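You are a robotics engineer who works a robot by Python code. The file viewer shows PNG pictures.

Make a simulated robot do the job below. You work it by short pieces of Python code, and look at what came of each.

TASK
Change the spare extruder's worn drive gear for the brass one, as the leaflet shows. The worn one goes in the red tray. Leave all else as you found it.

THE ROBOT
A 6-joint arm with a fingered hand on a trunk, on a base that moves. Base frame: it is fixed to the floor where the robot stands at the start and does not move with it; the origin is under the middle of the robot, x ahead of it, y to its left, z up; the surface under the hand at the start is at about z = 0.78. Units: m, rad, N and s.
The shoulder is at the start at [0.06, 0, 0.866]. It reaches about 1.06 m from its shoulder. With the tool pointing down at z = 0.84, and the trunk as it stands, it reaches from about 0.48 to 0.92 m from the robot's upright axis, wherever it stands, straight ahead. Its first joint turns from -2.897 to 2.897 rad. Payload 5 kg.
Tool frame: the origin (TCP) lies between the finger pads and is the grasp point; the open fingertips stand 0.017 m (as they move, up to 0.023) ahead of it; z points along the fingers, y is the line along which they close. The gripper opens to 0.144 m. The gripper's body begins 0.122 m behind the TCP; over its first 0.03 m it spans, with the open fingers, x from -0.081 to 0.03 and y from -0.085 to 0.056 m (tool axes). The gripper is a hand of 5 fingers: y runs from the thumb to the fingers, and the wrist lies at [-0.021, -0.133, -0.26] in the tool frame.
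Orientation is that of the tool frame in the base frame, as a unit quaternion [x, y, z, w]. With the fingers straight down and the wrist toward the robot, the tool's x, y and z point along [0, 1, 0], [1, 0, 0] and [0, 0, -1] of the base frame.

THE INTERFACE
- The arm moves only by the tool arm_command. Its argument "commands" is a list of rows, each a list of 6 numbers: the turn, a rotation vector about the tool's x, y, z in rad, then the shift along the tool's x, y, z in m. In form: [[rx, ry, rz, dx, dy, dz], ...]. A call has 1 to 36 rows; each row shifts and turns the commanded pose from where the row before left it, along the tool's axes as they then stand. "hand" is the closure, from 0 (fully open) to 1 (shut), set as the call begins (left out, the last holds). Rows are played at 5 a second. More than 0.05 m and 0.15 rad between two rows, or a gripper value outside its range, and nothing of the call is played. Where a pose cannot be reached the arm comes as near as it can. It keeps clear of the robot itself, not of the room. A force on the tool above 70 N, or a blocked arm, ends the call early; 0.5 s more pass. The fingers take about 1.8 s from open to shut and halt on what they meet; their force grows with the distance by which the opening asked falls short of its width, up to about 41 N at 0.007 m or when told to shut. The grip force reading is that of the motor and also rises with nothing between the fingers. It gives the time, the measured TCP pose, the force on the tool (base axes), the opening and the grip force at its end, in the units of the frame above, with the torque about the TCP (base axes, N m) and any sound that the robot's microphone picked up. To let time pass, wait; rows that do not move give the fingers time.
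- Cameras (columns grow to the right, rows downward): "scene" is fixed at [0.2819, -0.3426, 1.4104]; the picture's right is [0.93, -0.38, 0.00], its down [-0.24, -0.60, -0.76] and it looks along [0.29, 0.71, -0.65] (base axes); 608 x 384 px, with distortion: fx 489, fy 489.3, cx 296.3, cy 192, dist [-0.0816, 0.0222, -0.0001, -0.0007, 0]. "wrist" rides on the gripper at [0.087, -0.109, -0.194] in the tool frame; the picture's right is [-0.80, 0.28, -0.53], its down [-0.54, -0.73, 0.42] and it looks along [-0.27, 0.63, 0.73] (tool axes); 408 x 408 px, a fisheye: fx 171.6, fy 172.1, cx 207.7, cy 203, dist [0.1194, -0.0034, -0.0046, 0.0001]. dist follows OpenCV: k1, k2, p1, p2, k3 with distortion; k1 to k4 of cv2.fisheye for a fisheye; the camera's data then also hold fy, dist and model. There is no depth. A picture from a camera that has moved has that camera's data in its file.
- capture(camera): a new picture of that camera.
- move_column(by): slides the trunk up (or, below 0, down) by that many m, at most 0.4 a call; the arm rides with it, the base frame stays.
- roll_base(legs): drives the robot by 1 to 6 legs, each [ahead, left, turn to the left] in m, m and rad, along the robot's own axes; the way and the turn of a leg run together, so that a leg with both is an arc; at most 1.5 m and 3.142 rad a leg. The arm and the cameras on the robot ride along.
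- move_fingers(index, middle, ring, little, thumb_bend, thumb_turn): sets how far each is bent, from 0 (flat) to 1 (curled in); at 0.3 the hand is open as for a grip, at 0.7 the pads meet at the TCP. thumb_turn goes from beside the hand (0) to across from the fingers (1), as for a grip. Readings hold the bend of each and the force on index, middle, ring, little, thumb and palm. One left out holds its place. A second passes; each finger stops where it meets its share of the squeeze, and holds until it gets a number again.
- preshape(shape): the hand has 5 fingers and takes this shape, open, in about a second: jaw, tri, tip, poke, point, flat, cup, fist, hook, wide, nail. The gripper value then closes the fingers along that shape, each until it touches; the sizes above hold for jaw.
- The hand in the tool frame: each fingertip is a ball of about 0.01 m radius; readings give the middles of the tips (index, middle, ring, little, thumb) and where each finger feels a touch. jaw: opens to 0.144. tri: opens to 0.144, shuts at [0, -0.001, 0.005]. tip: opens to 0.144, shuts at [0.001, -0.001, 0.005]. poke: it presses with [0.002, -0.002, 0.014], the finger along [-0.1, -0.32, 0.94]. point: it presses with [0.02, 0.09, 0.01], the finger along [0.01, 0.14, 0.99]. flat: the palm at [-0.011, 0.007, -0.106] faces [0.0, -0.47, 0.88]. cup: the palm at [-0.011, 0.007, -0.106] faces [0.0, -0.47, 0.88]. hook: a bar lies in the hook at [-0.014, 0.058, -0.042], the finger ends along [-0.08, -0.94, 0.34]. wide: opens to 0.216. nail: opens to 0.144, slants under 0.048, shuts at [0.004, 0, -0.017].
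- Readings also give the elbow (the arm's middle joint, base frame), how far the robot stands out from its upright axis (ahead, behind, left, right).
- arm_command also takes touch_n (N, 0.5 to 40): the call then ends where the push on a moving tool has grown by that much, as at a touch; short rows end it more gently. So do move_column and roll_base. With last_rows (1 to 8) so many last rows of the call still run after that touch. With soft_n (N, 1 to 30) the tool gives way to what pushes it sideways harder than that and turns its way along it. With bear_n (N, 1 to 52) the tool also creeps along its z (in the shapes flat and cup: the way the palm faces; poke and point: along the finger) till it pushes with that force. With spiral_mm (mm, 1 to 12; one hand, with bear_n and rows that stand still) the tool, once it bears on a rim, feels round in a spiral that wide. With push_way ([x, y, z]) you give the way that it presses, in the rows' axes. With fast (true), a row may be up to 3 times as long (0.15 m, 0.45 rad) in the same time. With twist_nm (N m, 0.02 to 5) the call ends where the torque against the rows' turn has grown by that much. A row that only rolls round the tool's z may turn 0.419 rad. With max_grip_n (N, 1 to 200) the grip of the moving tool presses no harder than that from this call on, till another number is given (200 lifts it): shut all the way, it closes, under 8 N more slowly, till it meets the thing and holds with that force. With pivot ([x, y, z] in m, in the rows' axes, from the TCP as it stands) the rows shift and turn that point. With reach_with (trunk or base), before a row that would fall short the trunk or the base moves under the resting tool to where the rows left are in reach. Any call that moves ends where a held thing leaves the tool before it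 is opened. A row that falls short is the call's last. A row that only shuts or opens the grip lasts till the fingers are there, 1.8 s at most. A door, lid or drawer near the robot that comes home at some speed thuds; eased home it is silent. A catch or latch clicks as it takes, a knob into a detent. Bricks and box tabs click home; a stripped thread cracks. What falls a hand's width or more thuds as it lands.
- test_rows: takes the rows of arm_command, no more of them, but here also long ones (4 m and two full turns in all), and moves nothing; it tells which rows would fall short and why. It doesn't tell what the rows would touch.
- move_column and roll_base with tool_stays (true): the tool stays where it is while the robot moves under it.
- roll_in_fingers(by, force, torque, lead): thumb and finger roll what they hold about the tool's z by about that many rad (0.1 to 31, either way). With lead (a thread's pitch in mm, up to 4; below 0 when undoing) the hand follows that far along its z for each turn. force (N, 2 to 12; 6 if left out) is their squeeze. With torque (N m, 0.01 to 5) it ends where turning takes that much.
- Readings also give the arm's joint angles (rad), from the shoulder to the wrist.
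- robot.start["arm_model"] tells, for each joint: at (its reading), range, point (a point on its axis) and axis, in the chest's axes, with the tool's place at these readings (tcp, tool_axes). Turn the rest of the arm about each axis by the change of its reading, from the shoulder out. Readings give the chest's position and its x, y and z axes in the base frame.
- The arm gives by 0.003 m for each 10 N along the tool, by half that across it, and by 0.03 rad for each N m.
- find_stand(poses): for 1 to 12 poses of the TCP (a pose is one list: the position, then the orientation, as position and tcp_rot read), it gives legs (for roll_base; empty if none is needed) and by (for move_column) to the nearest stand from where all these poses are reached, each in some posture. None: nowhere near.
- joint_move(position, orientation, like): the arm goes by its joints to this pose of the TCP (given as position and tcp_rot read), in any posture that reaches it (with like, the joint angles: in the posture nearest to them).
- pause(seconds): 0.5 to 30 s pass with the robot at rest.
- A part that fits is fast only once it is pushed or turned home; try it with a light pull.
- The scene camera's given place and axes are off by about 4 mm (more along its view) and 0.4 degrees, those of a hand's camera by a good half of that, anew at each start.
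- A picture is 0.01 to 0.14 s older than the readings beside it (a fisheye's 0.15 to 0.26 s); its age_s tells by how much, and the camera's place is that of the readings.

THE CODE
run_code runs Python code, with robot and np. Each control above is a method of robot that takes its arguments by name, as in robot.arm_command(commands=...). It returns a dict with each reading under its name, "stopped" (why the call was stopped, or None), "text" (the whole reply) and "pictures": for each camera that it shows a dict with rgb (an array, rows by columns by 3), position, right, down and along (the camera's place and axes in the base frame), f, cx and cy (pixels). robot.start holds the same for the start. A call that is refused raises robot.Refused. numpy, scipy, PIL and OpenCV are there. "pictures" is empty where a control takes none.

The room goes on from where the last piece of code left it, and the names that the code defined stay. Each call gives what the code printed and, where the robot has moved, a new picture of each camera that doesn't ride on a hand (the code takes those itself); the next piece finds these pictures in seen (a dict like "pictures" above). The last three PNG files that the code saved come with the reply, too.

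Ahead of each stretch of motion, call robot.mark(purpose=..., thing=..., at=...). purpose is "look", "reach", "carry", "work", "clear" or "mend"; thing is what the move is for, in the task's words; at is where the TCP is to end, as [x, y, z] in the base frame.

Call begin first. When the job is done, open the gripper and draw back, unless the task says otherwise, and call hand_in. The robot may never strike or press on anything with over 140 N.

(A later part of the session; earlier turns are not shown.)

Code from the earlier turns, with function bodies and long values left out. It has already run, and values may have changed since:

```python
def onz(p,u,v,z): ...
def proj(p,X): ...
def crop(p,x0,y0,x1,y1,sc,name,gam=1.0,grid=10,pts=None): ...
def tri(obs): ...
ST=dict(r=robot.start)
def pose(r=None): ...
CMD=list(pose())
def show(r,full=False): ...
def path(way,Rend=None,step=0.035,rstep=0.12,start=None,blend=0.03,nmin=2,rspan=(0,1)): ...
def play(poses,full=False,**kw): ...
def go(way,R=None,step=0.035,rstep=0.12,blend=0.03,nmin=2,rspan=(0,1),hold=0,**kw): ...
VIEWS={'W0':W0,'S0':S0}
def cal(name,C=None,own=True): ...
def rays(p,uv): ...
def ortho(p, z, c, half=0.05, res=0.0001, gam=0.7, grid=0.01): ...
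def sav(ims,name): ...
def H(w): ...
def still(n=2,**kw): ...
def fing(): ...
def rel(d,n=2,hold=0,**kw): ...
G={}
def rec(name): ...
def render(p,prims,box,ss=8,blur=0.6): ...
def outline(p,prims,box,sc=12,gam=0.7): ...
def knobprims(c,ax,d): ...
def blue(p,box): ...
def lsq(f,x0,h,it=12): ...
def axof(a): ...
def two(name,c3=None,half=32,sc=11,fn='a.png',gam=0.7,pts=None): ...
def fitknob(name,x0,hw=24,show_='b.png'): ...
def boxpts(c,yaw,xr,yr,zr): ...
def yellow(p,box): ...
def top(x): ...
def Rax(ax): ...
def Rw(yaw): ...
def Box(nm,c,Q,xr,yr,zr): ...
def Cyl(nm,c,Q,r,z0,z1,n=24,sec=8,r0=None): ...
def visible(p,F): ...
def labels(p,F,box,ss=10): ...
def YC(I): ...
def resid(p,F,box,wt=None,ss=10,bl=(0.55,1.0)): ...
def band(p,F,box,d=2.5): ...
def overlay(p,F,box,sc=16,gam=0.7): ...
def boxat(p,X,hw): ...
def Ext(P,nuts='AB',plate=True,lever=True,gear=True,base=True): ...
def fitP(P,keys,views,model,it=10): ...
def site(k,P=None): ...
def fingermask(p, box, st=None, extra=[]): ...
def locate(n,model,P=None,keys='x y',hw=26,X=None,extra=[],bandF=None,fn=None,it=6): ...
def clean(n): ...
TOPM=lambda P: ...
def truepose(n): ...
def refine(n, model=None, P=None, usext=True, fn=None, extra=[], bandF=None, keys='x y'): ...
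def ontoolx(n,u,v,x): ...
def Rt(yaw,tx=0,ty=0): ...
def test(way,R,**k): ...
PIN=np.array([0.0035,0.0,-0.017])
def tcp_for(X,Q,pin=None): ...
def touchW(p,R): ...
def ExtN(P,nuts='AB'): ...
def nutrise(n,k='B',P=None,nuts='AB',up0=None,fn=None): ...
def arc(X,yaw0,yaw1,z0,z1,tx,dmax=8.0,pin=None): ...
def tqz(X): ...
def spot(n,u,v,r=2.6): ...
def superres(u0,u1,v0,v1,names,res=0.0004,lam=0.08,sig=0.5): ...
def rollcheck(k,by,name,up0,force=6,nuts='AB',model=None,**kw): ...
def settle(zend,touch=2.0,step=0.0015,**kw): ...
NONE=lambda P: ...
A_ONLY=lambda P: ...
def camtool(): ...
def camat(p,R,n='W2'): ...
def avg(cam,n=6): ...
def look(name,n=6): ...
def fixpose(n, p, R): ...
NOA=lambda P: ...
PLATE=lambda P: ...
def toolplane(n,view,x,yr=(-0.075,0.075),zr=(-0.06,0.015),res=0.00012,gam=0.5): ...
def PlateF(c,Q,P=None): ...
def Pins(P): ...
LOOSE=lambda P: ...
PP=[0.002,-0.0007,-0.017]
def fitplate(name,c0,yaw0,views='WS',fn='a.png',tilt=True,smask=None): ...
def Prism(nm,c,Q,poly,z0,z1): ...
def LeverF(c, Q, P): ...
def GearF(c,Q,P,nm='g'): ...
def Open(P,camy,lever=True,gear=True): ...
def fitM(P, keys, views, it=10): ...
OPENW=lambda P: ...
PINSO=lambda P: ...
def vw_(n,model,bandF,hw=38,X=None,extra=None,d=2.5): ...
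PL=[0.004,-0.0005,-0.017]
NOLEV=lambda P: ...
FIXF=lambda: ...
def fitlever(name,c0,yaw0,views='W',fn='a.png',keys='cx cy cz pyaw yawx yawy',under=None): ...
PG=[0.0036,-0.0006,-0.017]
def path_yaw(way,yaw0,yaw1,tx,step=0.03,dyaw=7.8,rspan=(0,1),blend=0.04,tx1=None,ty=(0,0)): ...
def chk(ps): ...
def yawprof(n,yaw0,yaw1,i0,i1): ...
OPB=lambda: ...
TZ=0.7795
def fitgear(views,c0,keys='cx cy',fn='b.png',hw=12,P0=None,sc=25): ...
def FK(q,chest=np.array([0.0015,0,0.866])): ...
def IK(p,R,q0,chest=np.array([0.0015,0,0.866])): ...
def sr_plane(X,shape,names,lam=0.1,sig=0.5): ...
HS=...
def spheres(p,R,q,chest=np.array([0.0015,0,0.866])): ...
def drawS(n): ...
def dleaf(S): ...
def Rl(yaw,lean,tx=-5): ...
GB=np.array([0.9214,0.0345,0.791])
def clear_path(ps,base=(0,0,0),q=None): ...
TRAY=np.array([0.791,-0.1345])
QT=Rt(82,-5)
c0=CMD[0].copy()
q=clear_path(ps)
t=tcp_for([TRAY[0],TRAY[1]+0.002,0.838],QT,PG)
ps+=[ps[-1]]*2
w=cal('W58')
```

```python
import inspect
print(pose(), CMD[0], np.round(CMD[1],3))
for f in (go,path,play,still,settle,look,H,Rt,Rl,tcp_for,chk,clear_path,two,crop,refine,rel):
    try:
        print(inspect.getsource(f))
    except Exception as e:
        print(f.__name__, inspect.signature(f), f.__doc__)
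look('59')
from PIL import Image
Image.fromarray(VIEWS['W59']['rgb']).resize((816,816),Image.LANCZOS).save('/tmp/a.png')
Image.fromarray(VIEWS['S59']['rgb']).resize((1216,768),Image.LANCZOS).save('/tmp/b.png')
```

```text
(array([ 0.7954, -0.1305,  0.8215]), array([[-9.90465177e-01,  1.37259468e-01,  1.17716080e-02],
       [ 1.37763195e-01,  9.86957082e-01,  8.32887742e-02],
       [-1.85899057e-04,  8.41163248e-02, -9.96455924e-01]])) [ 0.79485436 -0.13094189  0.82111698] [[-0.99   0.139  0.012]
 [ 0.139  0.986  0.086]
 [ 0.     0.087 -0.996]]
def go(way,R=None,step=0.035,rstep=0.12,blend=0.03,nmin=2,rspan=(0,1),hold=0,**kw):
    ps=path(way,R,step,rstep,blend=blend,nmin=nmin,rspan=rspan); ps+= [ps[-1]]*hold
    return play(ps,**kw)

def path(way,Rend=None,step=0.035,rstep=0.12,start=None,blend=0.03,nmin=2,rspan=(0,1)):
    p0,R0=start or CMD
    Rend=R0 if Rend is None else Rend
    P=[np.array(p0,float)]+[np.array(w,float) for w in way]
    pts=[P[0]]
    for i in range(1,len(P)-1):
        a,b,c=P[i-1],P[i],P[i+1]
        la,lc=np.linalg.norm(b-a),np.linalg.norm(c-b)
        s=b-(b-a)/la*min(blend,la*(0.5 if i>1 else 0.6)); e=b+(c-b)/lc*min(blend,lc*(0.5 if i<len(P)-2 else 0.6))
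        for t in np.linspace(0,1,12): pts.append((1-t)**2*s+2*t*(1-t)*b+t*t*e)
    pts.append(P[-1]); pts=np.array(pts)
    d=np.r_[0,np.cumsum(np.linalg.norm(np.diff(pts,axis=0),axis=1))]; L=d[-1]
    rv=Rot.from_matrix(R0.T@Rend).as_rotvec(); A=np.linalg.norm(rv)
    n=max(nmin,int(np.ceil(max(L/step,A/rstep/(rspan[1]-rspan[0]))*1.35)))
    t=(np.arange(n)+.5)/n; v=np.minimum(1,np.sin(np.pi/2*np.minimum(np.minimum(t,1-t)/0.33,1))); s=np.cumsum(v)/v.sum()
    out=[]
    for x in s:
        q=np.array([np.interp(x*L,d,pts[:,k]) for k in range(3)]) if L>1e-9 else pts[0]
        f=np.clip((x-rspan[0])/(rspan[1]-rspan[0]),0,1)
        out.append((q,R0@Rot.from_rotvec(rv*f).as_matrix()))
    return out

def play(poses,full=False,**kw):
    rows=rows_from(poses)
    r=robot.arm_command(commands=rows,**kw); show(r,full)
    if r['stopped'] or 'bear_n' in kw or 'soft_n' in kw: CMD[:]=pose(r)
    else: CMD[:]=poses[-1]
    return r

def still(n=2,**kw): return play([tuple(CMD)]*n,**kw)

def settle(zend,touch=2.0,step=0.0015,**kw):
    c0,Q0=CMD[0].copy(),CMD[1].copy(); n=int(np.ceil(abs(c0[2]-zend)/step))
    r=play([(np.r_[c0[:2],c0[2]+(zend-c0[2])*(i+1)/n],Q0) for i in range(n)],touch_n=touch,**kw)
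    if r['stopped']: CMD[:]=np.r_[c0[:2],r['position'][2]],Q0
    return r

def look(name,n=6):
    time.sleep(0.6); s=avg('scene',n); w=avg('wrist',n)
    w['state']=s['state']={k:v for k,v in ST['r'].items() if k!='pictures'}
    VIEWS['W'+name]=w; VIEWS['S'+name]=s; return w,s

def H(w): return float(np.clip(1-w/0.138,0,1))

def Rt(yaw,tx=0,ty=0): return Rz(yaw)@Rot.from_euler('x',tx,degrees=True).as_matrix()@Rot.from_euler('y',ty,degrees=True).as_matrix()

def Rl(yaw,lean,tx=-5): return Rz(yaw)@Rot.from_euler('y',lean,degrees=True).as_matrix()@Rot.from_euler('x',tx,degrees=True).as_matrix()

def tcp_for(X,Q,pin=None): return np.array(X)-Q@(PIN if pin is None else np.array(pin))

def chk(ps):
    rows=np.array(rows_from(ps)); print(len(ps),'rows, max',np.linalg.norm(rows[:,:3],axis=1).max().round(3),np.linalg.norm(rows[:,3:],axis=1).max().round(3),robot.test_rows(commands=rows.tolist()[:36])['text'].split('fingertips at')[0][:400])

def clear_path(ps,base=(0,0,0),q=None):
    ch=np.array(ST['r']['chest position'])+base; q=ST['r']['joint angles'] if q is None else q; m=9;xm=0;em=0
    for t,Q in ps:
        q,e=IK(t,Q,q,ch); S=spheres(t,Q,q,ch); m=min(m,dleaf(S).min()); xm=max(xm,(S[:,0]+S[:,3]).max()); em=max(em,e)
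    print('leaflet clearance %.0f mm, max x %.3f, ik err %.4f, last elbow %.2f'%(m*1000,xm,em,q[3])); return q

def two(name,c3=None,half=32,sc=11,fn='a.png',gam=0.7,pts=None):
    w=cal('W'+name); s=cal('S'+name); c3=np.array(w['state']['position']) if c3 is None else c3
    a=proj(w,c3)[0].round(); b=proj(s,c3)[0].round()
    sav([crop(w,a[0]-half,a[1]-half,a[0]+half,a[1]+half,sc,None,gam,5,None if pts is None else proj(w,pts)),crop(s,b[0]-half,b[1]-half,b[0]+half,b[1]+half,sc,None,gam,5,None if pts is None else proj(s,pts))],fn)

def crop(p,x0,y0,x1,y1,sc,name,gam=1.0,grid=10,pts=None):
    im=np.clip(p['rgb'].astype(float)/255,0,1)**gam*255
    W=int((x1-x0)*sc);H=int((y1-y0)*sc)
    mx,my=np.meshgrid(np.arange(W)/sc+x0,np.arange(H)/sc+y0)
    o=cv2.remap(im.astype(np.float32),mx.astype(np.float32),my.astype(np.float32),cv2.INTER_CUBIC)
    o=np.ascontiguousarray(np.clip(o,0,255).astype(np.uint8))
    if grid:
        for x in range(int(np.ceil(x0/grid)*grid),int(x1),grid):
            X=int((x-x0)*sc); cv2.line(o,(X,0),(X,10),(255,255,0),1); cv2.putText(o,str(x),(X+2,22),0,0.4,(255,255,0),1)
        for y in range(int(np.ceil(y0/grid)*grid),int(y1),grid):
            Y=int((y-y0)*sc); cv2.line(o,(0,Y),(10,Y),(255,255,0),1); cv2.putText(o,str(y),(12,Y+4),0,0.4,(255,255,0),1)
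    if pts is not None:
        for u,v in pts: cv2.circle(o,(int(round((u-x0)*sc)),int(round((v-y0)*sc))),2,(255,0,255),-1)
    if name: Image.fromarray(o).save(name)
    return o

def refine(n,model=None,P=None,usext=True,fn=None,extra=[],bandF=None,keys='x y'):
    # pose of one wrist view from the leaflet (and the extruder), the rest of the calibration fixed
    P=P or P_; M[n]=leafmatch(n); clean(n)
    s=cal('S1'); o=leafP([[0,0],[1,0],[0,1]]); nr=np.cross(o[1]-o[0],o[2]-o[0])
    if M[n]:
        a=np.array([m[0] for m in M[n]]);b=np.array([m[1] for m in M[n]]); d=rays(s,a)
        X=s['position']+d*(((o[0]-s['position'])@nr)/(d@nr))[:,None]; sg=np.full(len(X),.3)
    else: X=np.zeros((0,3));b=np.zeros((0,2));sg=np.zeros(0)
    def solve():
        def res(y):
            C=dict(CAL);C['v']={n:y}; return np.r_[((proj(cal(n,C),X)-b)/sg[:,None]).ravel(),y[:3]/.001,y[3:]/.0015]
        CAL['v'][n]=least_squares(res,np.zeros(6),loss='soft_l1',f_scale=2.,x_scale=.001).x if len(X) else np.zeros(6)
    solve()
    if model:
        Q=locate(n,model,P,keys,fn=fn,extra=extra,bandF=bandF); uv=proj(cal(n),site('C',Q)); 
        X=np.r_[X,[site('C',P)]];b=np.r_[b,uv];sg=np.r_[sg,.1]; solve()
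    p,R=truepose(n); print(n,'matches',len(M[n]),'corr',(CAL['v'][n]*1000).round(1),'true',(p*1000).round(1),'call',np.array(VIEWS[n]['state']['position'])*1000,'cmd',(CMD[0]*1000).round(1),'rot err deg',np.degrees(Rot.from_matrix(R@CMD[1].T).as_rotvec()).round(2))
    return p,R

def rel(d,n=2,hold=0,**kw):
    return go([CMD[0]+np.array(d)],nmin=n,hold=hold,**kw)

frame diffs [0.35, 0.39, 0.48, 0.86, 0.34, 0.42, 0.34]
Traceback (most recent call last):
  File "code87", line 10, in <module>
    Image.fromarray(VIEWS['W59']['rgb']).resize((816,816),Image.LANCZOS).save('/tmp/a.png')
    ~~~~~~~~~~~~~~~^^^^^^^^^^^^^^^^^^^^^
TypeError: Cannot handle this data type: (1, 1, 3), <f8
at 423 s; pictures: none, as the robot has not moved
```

```python
def full(name):
    Image.fromarray(np.clip(VIEWS['W'+name]['rgb'],0,255).astype(np.uint8)).resize((816,816),Image.LANCZOS).save('/tmp/a.png')
    Image.fromarray(np.clip(VIEWS['S'+name]['rgb'],0,255).astype(np.uint8)).resize((1216,768),Image.LANCZOS).save('/tmp/b.png')
full('59')
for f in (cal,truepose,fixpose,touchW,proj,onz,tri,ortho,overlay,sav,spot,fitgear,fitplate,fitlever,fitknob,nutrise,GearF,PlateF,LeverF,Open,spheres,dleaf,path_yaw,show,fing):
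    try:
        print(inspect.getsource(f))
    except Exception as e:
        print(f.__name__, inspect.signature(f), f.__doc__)
print(PIN,PG,PL,PP,GB,TRAY); print(G)
```

```text
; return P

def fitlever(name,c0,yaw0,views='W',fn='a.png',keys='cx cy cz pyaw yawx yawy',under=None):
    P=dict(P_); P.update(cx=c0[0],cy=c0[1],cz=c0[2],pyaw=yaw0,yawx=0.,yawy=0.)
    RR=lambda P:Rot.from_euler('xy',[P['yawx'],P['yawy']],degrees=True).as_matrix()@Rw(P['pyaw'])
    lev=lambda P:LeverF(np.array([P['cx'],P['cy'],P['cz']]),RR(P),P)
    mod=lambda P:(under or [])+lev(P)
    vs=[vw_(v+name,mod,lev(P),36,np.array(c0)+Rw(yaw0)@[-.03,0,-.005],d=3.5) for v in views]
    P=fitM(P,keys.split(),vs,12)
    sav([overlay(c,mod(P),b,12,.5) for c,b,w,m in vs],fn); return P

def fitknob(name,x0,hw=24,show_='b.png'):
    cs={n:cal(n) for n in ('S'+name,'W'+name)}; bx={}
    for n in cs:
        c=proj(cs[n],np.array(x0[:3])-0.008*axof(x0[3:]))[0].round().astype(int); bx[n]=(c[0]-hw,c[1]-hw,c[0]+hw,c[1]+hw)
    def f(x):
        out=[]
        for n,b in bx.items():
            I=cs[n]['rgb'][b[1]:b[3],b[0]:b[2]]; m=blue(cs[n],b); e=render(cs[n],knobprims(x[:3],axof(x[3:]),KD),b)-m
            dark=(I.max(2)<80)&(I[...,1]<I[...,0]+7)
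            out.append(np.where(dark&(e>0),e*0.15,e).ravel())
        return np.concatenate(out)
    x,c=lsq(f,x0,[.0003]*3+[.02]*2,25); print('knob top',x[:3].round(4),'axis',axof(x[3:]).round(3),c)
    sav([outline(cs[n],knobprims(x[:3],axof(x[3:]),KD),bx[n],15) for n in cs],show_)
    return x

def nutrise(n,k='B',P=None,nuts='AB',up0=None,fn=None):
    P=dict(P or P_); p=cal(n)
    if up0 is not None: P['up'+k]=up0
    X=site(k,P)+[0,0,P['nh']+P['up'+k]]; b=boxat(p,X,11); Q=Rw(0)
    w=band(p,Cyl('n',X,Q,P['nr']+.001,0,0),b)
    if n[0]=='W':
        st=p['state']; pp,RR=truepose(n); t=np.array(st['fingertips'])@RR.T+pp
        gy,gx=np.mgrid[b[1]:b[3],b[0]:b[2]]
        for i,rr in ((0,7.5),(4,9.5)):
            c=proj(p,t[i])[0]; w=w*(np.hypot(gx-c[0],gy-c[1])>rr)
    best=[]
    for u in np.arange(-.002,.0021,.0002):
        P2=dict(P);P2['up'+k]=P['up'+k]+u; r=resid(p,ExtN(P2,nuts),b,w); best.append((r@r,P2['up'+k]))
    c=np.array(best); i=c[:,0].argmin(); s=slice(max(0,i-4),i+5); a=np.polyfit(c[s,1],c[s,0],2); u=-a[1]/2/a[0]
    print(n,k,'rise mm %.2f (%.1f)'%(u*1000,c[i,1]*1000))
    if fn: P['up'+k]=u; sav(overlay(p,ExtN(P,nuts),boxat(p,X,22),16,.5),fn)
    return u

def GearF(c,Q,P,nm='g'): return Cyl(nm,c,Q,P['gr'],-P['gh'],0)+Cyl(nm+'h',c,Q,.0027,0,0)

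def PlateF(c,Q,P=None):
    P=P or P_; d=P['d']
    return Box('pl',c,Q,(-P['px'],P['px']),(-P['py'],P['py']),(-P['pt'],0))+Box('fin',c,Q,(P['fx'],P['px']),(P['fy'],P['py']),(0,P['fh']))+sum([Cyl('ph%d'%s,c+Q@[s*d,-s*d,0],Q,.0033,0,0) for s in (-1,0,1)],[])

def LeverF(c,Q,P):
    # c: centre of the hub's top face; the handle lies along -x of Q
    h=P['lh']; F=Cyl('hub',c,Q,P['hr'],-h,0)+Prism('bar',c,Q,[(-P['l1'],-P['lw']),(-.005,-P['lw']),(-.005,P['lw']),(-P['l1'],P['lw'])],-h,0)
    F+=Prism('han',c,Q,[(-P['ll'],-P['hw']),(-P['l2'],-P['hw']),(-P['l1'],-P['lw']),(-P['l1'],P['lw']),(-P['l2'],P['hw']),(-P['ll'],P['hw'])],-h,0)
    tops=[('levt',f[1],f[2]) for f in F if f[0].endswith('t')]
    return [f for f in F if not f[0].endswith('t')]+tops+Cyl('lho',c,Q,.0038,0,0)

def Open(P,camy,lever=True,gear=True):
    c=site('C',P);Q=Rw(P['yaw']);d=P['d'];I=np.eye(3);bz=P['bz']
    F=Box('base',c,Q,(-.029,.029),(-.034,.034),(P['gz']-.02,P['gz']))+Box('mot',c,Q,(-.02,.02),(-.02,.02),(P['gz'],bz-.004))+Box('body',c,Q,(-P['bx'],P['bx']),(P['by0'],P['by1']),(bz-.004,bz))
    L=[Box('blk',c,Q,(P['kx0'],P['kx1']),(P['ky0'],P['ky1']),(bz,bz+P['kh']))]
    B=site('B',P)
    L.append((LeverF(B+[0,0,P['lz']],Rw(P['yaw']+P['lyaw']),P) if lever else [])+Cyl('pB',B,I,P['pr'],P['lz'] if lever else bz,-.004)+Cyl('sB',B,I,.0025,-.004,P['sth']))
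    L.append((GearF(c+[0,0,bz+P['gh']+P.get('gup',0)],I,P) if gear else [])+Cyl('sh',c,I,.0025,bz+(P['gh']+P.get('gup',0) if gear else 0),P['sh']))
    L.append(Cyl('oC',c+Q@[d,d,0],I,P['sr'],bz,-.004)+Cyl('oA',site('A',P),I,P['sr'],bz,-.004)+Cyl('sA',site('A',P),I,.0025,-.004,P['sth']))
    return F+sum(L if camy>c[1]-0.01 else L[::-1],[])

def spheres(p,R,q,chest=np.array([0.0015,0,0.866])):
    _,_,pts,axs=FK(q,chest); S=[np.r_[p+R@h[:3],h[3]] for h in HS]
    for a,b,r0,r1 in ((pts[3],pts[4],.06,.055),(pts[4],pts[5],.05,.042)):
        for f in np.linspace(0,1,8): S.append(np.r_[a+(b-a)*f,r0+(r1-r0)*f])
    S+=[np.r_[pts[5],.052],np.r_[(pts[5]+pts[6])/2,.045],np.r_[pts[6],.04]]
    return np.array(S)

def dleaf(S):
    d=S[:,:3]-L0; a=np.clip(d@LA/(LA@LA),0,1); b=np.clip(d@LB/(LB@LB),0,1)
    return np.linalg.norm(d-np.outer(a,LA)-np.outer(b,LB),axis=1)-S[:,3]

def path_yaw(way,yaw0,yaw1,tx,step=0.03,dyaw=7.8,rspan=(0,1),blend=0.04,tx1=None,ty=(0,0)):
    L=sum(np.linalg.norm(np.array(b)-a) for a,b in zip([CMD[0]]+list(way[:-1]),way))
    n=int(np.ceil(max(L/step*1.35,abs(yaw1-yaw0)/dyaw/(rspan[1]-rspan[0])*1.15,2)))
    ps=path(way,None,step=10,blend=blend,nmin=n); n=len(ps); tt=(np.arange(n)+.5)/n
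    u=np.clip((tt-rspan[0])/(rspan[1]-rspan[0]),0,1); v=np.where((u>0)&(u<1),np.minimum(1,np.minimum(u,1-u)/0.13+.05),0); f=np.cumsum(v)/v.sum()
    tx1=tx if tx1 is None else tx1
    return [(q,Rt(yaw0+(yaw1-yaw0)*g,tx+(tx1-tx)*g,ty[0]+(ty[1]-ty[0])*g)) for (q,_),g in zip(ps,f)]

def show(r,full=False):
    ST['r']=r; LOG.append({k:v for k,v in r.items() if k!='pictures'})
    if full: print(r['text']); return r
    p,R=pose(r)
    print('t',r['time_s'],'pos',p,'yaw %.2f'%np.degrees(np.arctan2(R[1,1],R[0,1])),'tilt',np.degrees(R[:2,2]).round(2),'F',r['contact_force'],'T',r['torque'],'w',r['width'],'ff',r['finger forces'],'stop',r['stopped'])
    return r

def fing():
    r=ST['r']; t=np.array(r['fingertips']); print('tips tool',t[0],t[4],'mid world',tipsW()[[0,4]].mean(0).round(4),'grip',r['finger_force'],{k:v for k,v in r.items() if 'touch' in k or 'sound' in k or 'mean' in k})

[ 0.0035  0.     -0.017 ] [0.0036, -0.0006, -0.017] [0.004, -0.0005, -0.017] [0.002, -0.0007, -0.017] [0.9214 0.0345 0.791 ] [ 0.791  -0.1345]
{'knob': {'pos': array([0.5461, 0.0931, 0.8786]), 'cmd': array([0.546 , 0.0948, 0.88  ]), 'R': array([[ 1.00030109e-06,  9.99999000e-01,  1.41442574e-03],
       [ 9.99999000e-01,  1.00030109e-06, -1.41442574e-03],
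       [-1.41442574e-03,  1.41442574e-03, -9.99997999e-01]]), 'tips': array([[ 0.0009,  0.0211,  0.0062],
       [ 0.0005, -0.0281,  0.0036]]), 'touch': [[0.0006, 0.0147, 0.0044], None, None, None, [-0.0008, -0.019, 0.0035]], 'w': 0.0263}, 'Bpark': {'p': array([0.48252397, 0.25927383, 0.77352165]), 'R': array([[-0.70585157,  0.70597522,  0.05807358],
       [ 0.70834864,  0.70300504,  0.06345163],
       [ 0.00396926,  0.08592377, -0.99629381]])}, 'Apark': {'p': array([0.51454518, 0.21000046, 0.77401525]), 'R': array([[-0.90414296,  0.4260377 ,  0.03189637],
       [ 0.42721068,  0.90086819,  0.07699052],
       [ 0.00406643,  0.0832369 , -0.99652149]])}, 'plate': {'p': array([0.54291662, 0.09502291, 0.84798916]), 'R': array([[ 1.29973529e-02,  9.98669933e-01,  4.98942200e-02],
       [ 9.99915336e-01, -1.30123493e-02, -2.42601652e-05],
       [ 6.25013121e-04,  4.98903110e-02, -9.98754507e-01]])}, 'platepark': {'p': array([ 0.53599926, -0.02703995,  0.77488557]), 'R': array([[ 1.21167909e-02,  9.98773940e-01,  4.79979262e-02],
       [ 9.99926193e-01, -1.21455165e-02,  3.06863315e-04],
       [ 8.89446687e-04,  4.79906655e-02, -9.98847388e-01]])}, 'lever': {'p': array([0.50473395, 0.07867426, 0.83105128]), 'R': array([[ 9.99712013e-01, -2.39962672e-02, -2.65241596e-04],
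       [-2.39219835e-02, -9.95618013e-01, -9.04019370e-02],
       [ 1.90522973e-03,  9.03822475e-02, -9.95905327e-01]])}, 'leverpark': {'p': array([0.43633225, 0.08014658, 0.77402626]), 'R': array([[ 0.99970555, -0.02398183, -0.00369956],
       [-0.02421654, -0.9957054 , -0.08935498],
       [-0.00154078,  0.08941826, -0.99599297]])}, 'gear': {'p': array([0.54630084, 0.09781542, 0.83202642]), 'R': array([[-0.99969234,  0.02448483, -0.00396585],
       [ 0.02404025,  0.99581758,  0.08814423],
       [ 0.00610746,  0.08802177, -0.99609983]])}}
at 423 s; pictures: a.png, b.png
```

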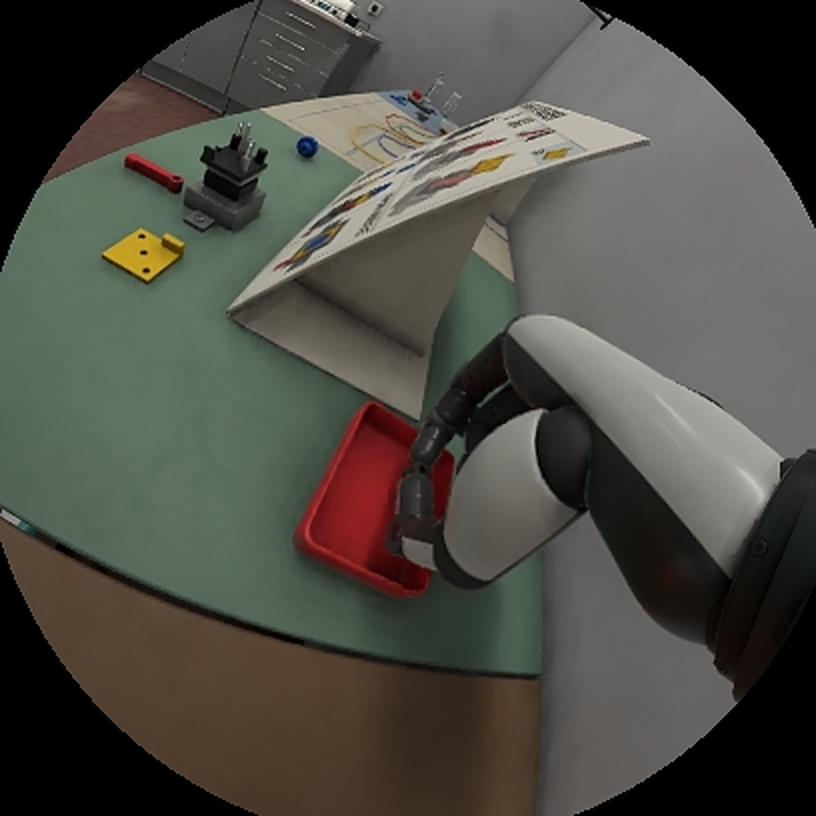

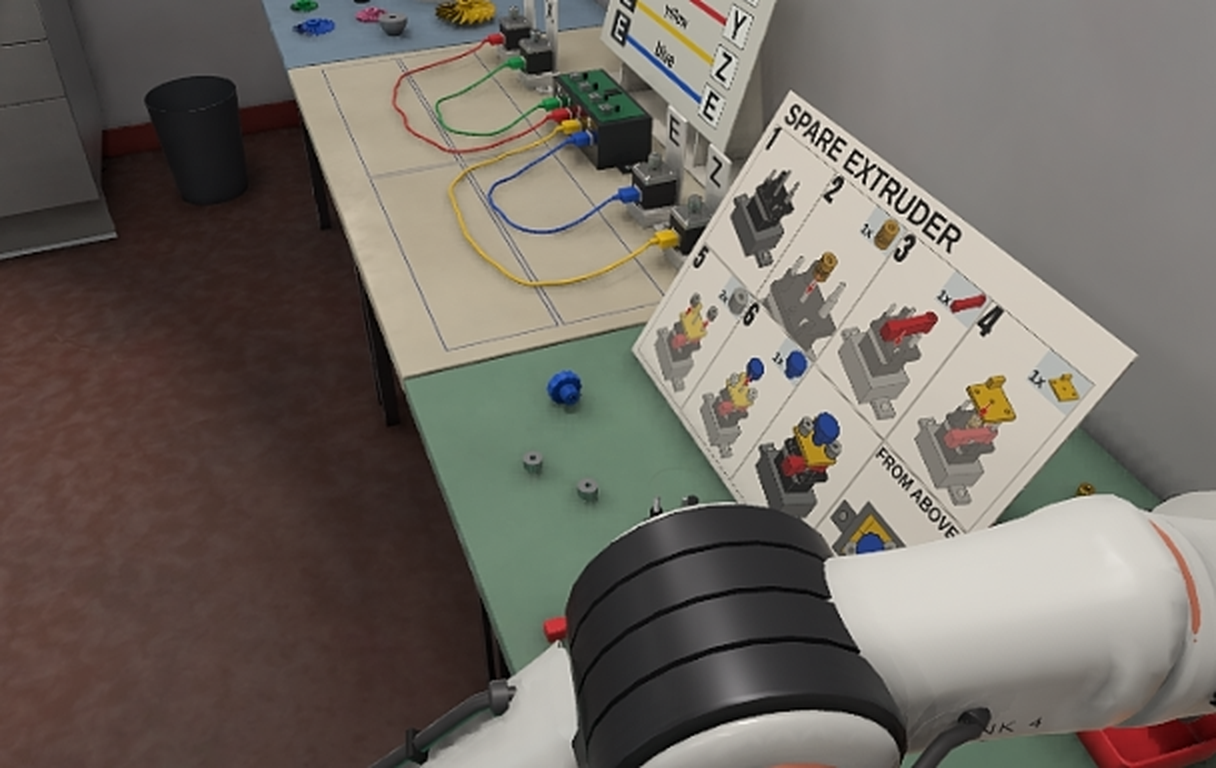

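```python
fing(); print(ST['r']['finger forces'], ST['r']['width'], HS)
w=cal('W59')
print(proj(w,np.array([[0.791,-0.1345,0.782],[0.791,-0.1345,0.81],[0.7905,-0.078,0.81],[0.79,-0.192,0.81]])))
sav([crop(w,140,190,260,310,7,None,0.6,10,proj(w,np.array([[0.791,-0.1345,0.782],[0.791,-0.1345,0.81],[0.7905,-0.078,0.81],[0.79,-0.192,0.81]])))],'a.png')
```

```text
tips tool [ 0.0041  0.0136 -0.0158] [ 0.0024 -0.0152 -0.0193] mid world [ 0.7919 -0.1323  0.8389] grip 10.2 {'mean force': [-0.19, -0.13, 0.01], 'touch': [[0.0036, 0.0075, -0.0166], None, None, None, [0.0051, -0.0075, -0.0182]]}
[7.6, 0.2, 0.0, 0.1, 7.6, 0.1] 0.0091 [[ 0.003 -0.016 -0.019  0.011]
 [ 0.003 -0.044 -0.022  0.015]
 [ 0.001 -0.049 -0.06   0.017]
 [ 0.    -0.046 -0.09   0.022]
 [ 0.    -0.045 -0.125  0.028]
 [ 0.004  0.014 -0.016  0.009]
 [ 0.004  0.036 -0.025  0.011]
 [ 0.006  0.055 -0.046  0.012]
 [ 0.01   0.045 -0.095  0.018]
 [-0.015  0.035 -0.046  0.013]
 [-0.039  0.033 -0.052  0.013]
 [-0.06   0.03  -0.06   0.013]
 [-0.015  0.043 -0.095  0.017]
 [-0.04   0.04  -0.098  0.017]
 [-0.065  0.035 -0.105  0.017]
 [-0.052 -0.01  -0.09   0.011]
 [-0.02  -0.01  -0.13   0.045]
 [-0.05  -0.005 -0.13   0.032]
 [-0.045 -0.04  -0.155  0.032]
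 [-0.021 -0.06  -0.17   0.042]
 [-0.021 -0.09  -0.2    0.043]
 [ 0.087 -0.112 -0.2    0.026]
 [ 0.05  -0.11  -0.215  0.02 ]
 [ 0.06  -0.14  -0.235  0.015]]
[[187.5011287  249.59318325]
 [196.9263325  243.98661367]
 [202.50555925 211.93243015]
 [188.77275013 284.91616033]]
at 423 s; pictures: a.png
```

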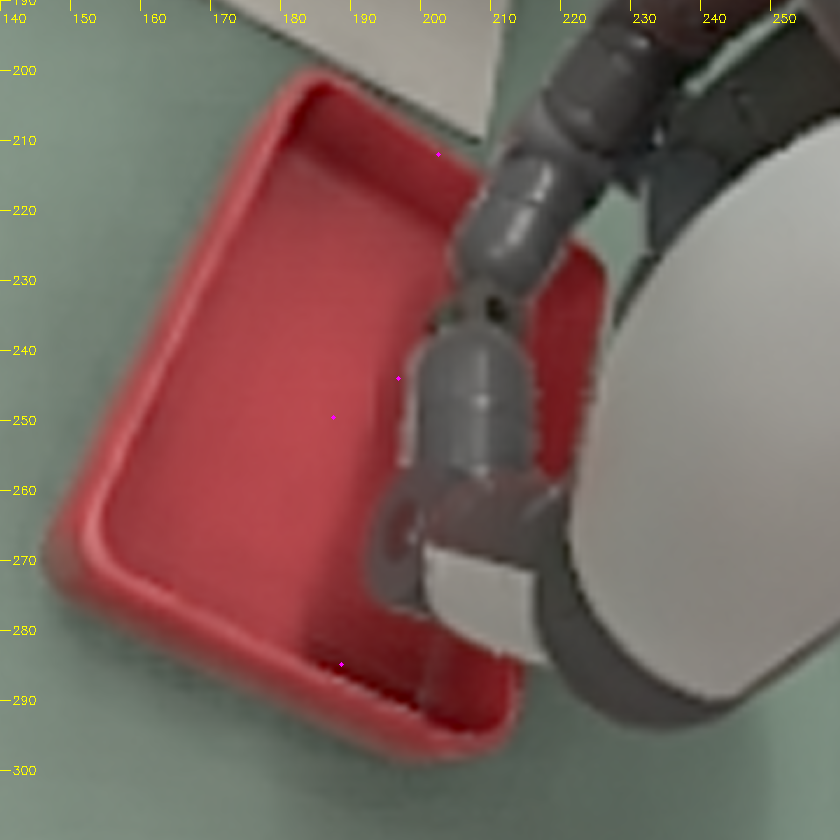

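```python
QT=CMD[1].copy()
t=tcp_for([0.7915,-0.1330,0.7995],QT,PG)
robot.mark(purpose='carry',thing='worn drive gear',at=t.round(4).tolist())
go([t+[0,0,0.014]],step=0.012,nmin=3)
r=settle(t[2],touch=2.0,step=0.003)
fing()
look('60')
w=cal('W60'); sav([crop(w,140,170,280,310,6,None,0.6,10)],'a.png')
```

```text
t 424.0 pos [ 0.7957 -0.1302  0.7965] yaw 82.08 tilt [0.67 4.77] F [0.1, -0.1, 0.4] T [-0.01, 0.04, 0.01] w 0.0091 ff [7.6, 0.1, 0.0, 0.1, 7.6, 0.1] stop None
t 425.4 pos [ 0.7967 -0.1286  0.7831] yaw 82.08 tilt [0.67 4.77] F [0.5, 0.7, 0.0] T [0.03, -0.03, -0.02] w 0.0091 ff [7.7, 0.1, 0.1, 0.0, 7.9, 0.0] stop None
tips tool [ 0.0041  0.0136 -0.0158] [ 0.0024 -0.0152 -0.0193] mid world [ 0.7932 -0.1304  0.8005] grip 10.0 {'touch': [[0.0021, 0.0063, -0.0166], None, None, None, [0.0048, -0.0067, -0.0176]]}
frame diffs [0.55, 0.38, 0.48, 0.4, 0.52, 0.36, 0.95]
at 425 s; pictures: scene, a.png
```

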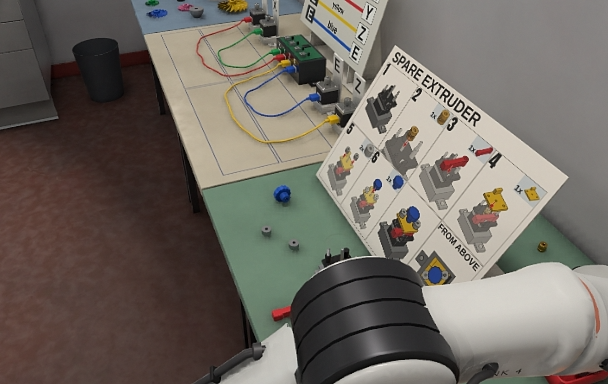

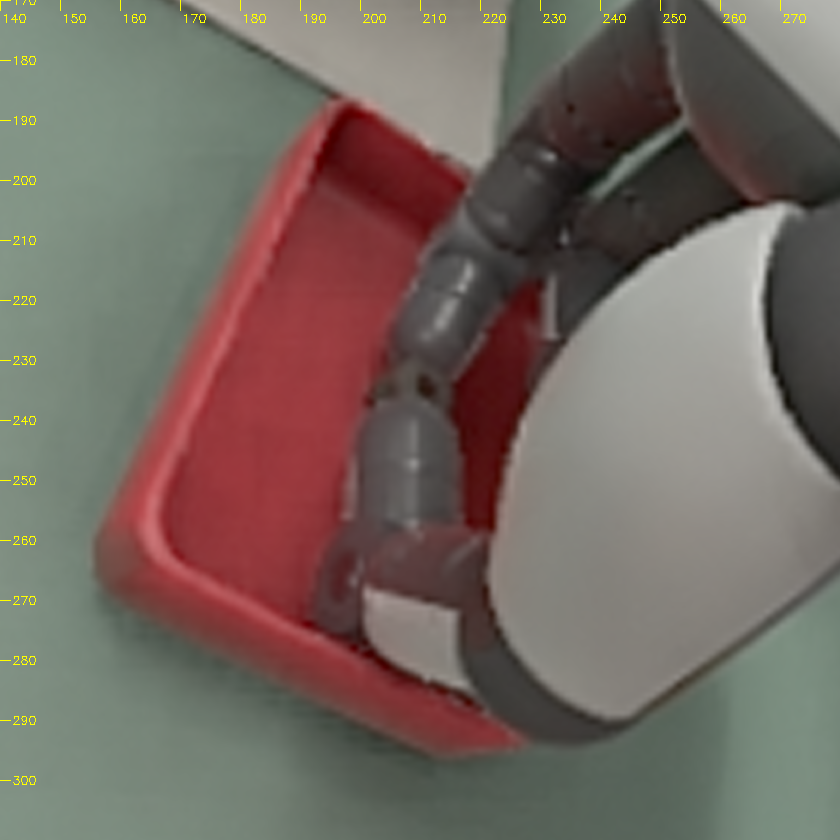

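```python
r=settle(CMD[0][2]-0.0055,touch=1.5,step=0.002)
robot.mark(purpose='clear',thing='worn drive gear',at=(CMD[0]+[0,0,0.05]).round(4).tolist())
r=still(2,hand=H(0.0155)); fing()
go([CMD[0]+[0,0,0.05]],step=0.015,nmin=4,hold=1)
look('61')
w=cal('W61'); sav([crop(w,140,170,280,310,6,None,0.6,10)],'a.png')
```

```text
t 426.5 pos [ 0.796  -0.1298  0.7797] yaw 81.98 tilt [0.92 4.87] F [0.0, -0.6, 0.1] T [0.01, 0.01, 0.02] w 0.0093 ff [9.6, 0.0, 0.0, 0.0, 9.1, 0.0] stop stopped in row 3: the force on the tool changed by as much as was asked; the commanded pose now lies on the row's line, as far along as the tool got
t 428.2 pos [ 0.7966 -0.1296  0.7809] yaw 82.09 tilt [0.92 4.98] F [-0.7, 0.2, 5.2] T [0.06, -0.02, 0.05] w 0.0136 ff [9.7, 0.0, 0.1, 0.0, 9.6, 0.1] stop None
tips tool [ 0.0031  0.0163 -0.0168] [ 0.0025 -0.0167 -0.0192] mid world [ 0.7935 -0.131   0.7988] grip 0.1 {'mean force': [-0.03, 0.14, 2.6], 'touch': [[0.0028, 0.0524, -0.0236], None, None, None, [-0.0005, -0.0619, -0.0324]]}
t 429.8 pos [ 0.7961 -0.1298  0.8316] yaw 82.09 tilt [0.78 4.65] F [0.9, -0.2, 0.6] T [0.03, 0.01, 0.01] w 0.0171 ff [0.0, 0.0, 0.0, 0.0, 0.1, 0.0] stop None
frame diffs [0.37, 0.5, 0.37, 0.63, 0.67, 0.9, 0.81]
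at 430 s; pictures: scene, a.png
```

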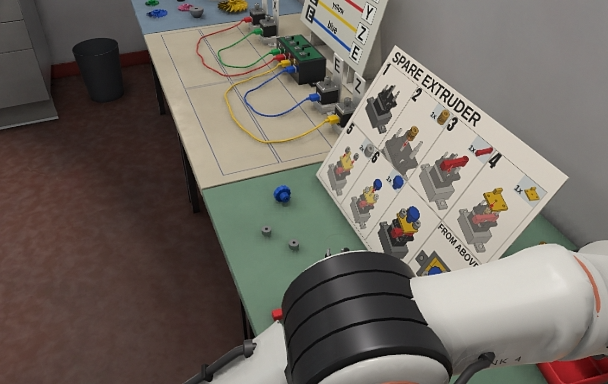

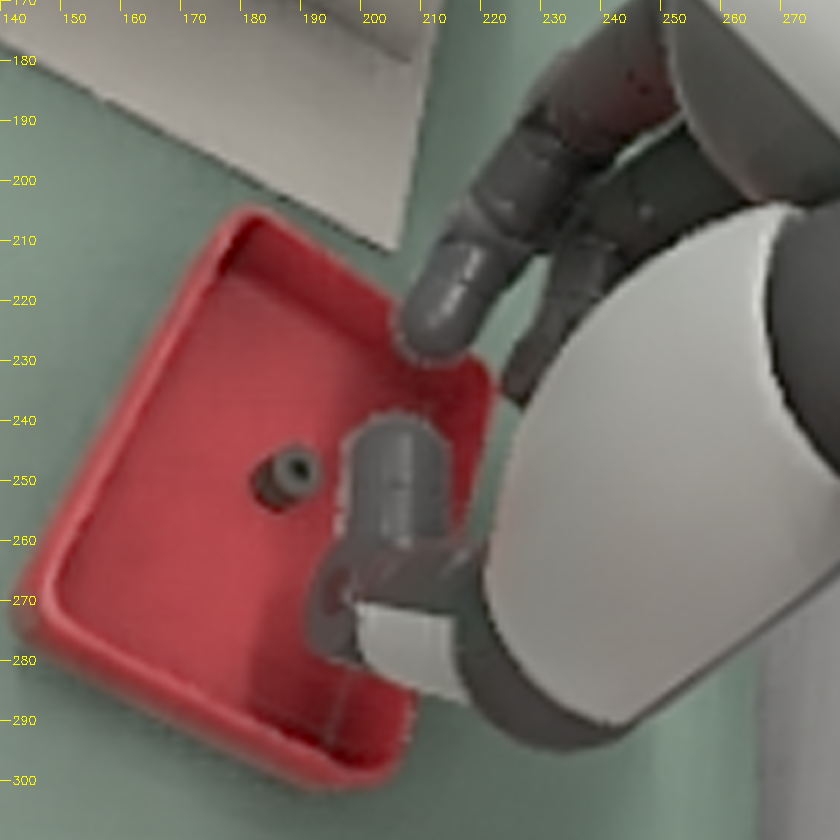

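```python
print(tri([(cal('W58'),(303,11.3)),(cal('W57'),(339.9,49))]))
full('61')
w=cal('W61')
for uv in [(267,335),(267,300),(256,150),(254,140)]:
    print(uv,onz(w,*uv,TZ).round(4))
print(ST['r']['joint angles'],ST['r']['chest position'])
def plan_brass(yaw,lean,zp=0.7915,base=(0,0,0),tx=-5):
    Q=Rl(yaw,lean,tx); t=tcp_for([GB[0],GB[1],zp],Q,PG)
    ps=path([[0.86,-0.125,0.85],t+[0,-0.01,0.05],t+[0,0,0.022]],Q,step=0.03,blend=0.04,rspan=(0,0.8))+[(t,Q)]
    print('yaw',yaw,'lean',lean,end=' '); q=clear_path(ps,base); return ps,q
for yaw in (70,78,85):
    for lean in (-8,-12,-15,-20):
        ps,q=plan_brass(yaw,lean)
```

```text
(array([1.02711503, 2.07463647, 1.73775538]), [array([ 0.21, -0.23]), array([-0.24,  0.22])])
(267, 335) [ 0.9886 -0.2386  0.7795]
(267, 300) [ 0.9891 -0.1717  0.7795]
(256, 150) [0.9964 0.3679 0.7795]
(254, 140) [0.9931 0.4458 0.7795]
[0.251, 0.681, 0.0, 1.072, 0.155, 1.82, -2.349] [0.0901, -0.1214, 0.8657]
yaw 70 lean -8 leaflet clearance 6 mm, max x 1.000, ik err 0.0000, last elbow 0.84
yaw 70 lean -12 leaflet clearance -0 mm, max x 0.993, ik err 0.0000, last elbow 0.96
yaw 70 lean -15 leaflet clearance -4 mm, max x 0.990, ik err 0.0000, last elbow 1.03
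yaw 70 lean -20 leaflet clearance -9 mm, max x 0.985, ik err 0.0000, last elbow 1.15
yaw 78 lean -8 leaflet clearance 26 mm, max x 0.998, ik err 0.0000, last elbow 0.65
yaw 78 lean -12 leaflet clearance 20 mm, max x 0.992, ik err 0.0000, last elbow 0.81
yaw 78 lean -15 leaflet clearance 16 mm, max x 0.989, ik err 0.0000, last elbow 0.90
yaw 78 lean -20 leaflet clearance 11 mm, max x 0.983, ik err 0.0000, last elbow 1.04
yaw 85 lean -8 leaflet clearance 29 mm, max x 0.996, ik err 0.0055, last elbow 0.29
yaw 85 lean -12 leaflet clearance 28 mm, max x 0.989, ik err 0.0000, last elbow 0.62
yaw 85 lean -15 leaflet clearance 28 mm, max x 0.986, ik err 0.0000, last elbow 0.76
yaw 85 lean -20 leaflet clearance 26 mm, max x 0.981, ik err 0.0000, last elbow 0.92
at 430 s; pictures: a.png, b.png
```

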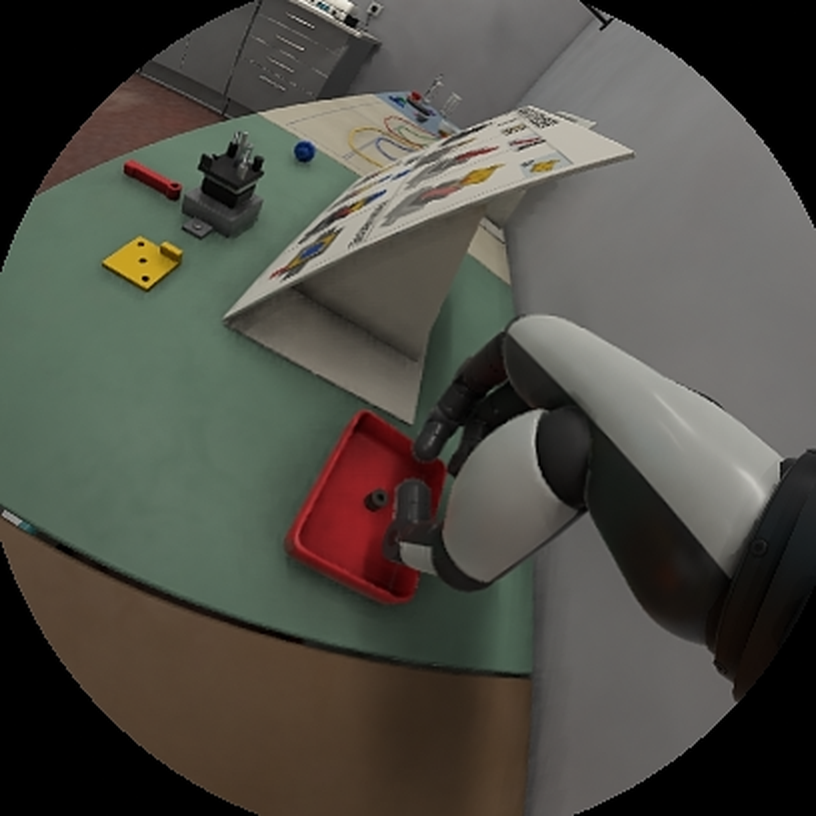

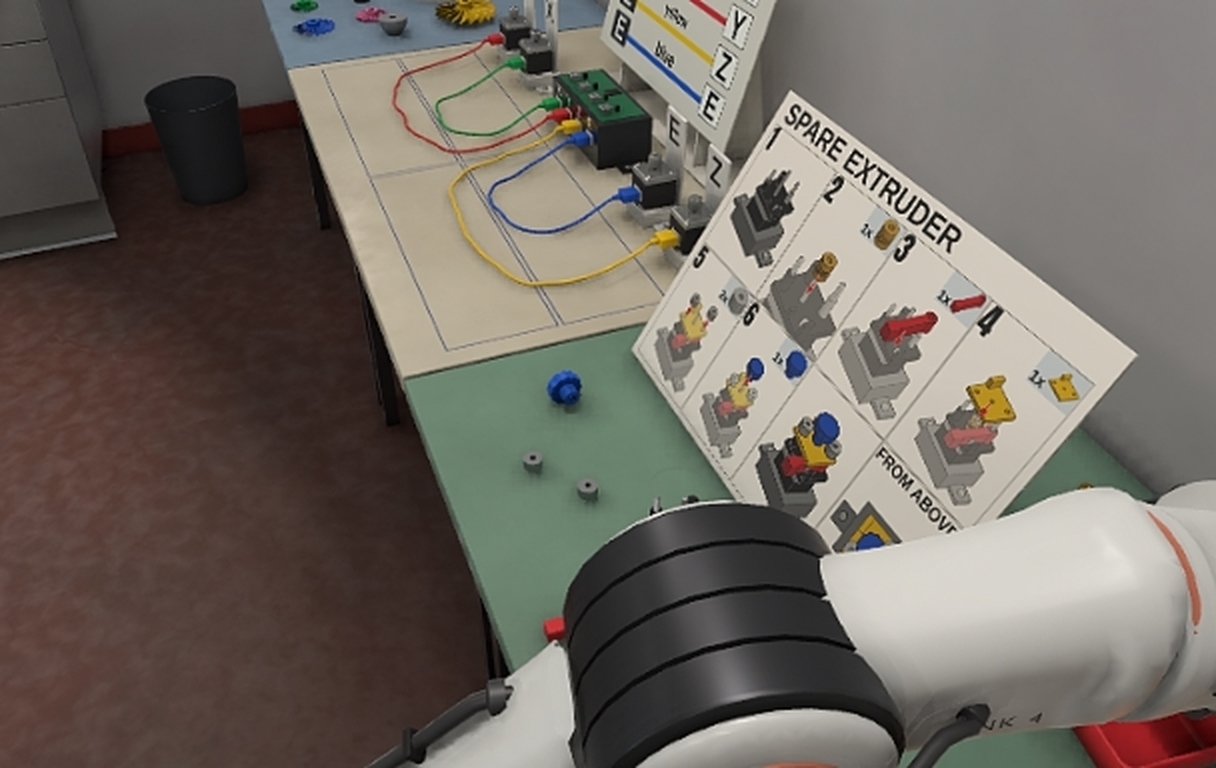

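```python
QB=Rl(85,-16); tB=tcp_for([GB[0],GB[1],0.7915],QB,PG)
ps=path([[0.885,-0.115,0.846],tB+[0,-0.012,0.046],tB+[0,0,0.024]],QB,step=0.03,blend=0.045,rspan=(0,0.7))
chk(ps+[(tB,QB)]); clear_path(ps+[(tB,QB)])
for p,R in ps: 
    S=np.array([np.r_[p+R@h[:3],h[3]] for h in HS]); print(p.round(3),'minz %.3f maxx %.3f'%((S[:,2]-S[:,3]).min(),(S[:,0]+S[:,3]).max()))
```

```text
13 rows, max 0.044 0.028 every row is in reach

leaflet clearance 29 mm, max x 0.985, ik err 0.0000, last elbow 0.79
[ 0.801 -0.13   0.831] minz 0.834 maxx 0.885
[ 0.816 -0.128  0.833] minz 0.836 maxx 0.897
[ 0.838 -0.124  0.837] minz 0.840 maxx 0.915
[ 0.864 -0.116  0.841] minz 0.844 maxx 0.936
[ 0.885 -0.099  0.842] minz 0.844 maxx 0.952
[ 0.898 -0.075  0.839] minz 0.841 maxx 0.960
[ 0.906 -0.049  0.835] minz 0.836 maxx 0.965
[ 0.915 -0.023  0.83 ] minz 0.832 maxx 0.970
[0.923 0.003 0.825] minz 0.826 maxx 0.978
[0.928 0.023 0.817] minz 0.818 maxx 0.984
[0.93  0.033 0.805] minz 0.807 maxx 0.985
[0.93  0.036 0.8  ] minz 0.802 maxx 0.985
at 430 s; pictures: scene
```

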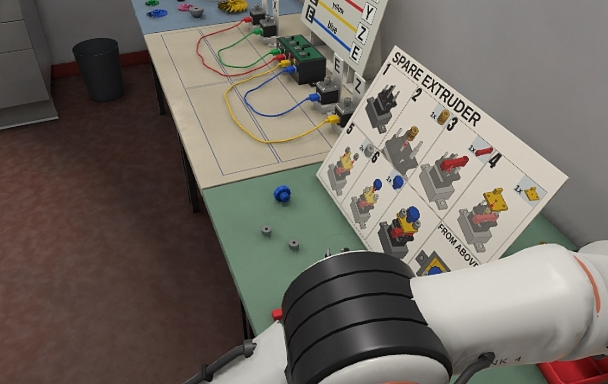

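```python
robot.mark(purpose='reach',thing='brass drive gear',at=tB.round(4).tolist())
r=go([[0.885,-0.110,0.846],tB+[-0.006,-0.022,0.040]],QB,step=0.03,blend=0.045,rspan=(0,0.8),hold=2,hand=H(0.020))
look('62'); full('62'); print(r['joint angles'],r['chest position'])
two('62',np.array([GB[0],GB[1],0.79]),half=32,sc=11,fn='c.png',pts=np.array([[GB[0],GB[1],0.7935],[GB[0],GB[1],0.7795]]))
```

```text
t 432.8 pos [0.9224 0.0146 0.8172] yaw 86.36 tilt [16.01  3.37] F [0.1, 1.0, 1.3] T [0.0, -0.01, -0.02] w 0.02 ff [0.0, 0.0, 0.1, 0.1, 0.0, 0.0] stop None
[0.019, 0.88, 0.0, 0.782, 0.326, 1.484, -2.204] [0.0903, -0.121, 0.8658]
at 433 s; pictures: scene, a.png, b.png, c.png
```

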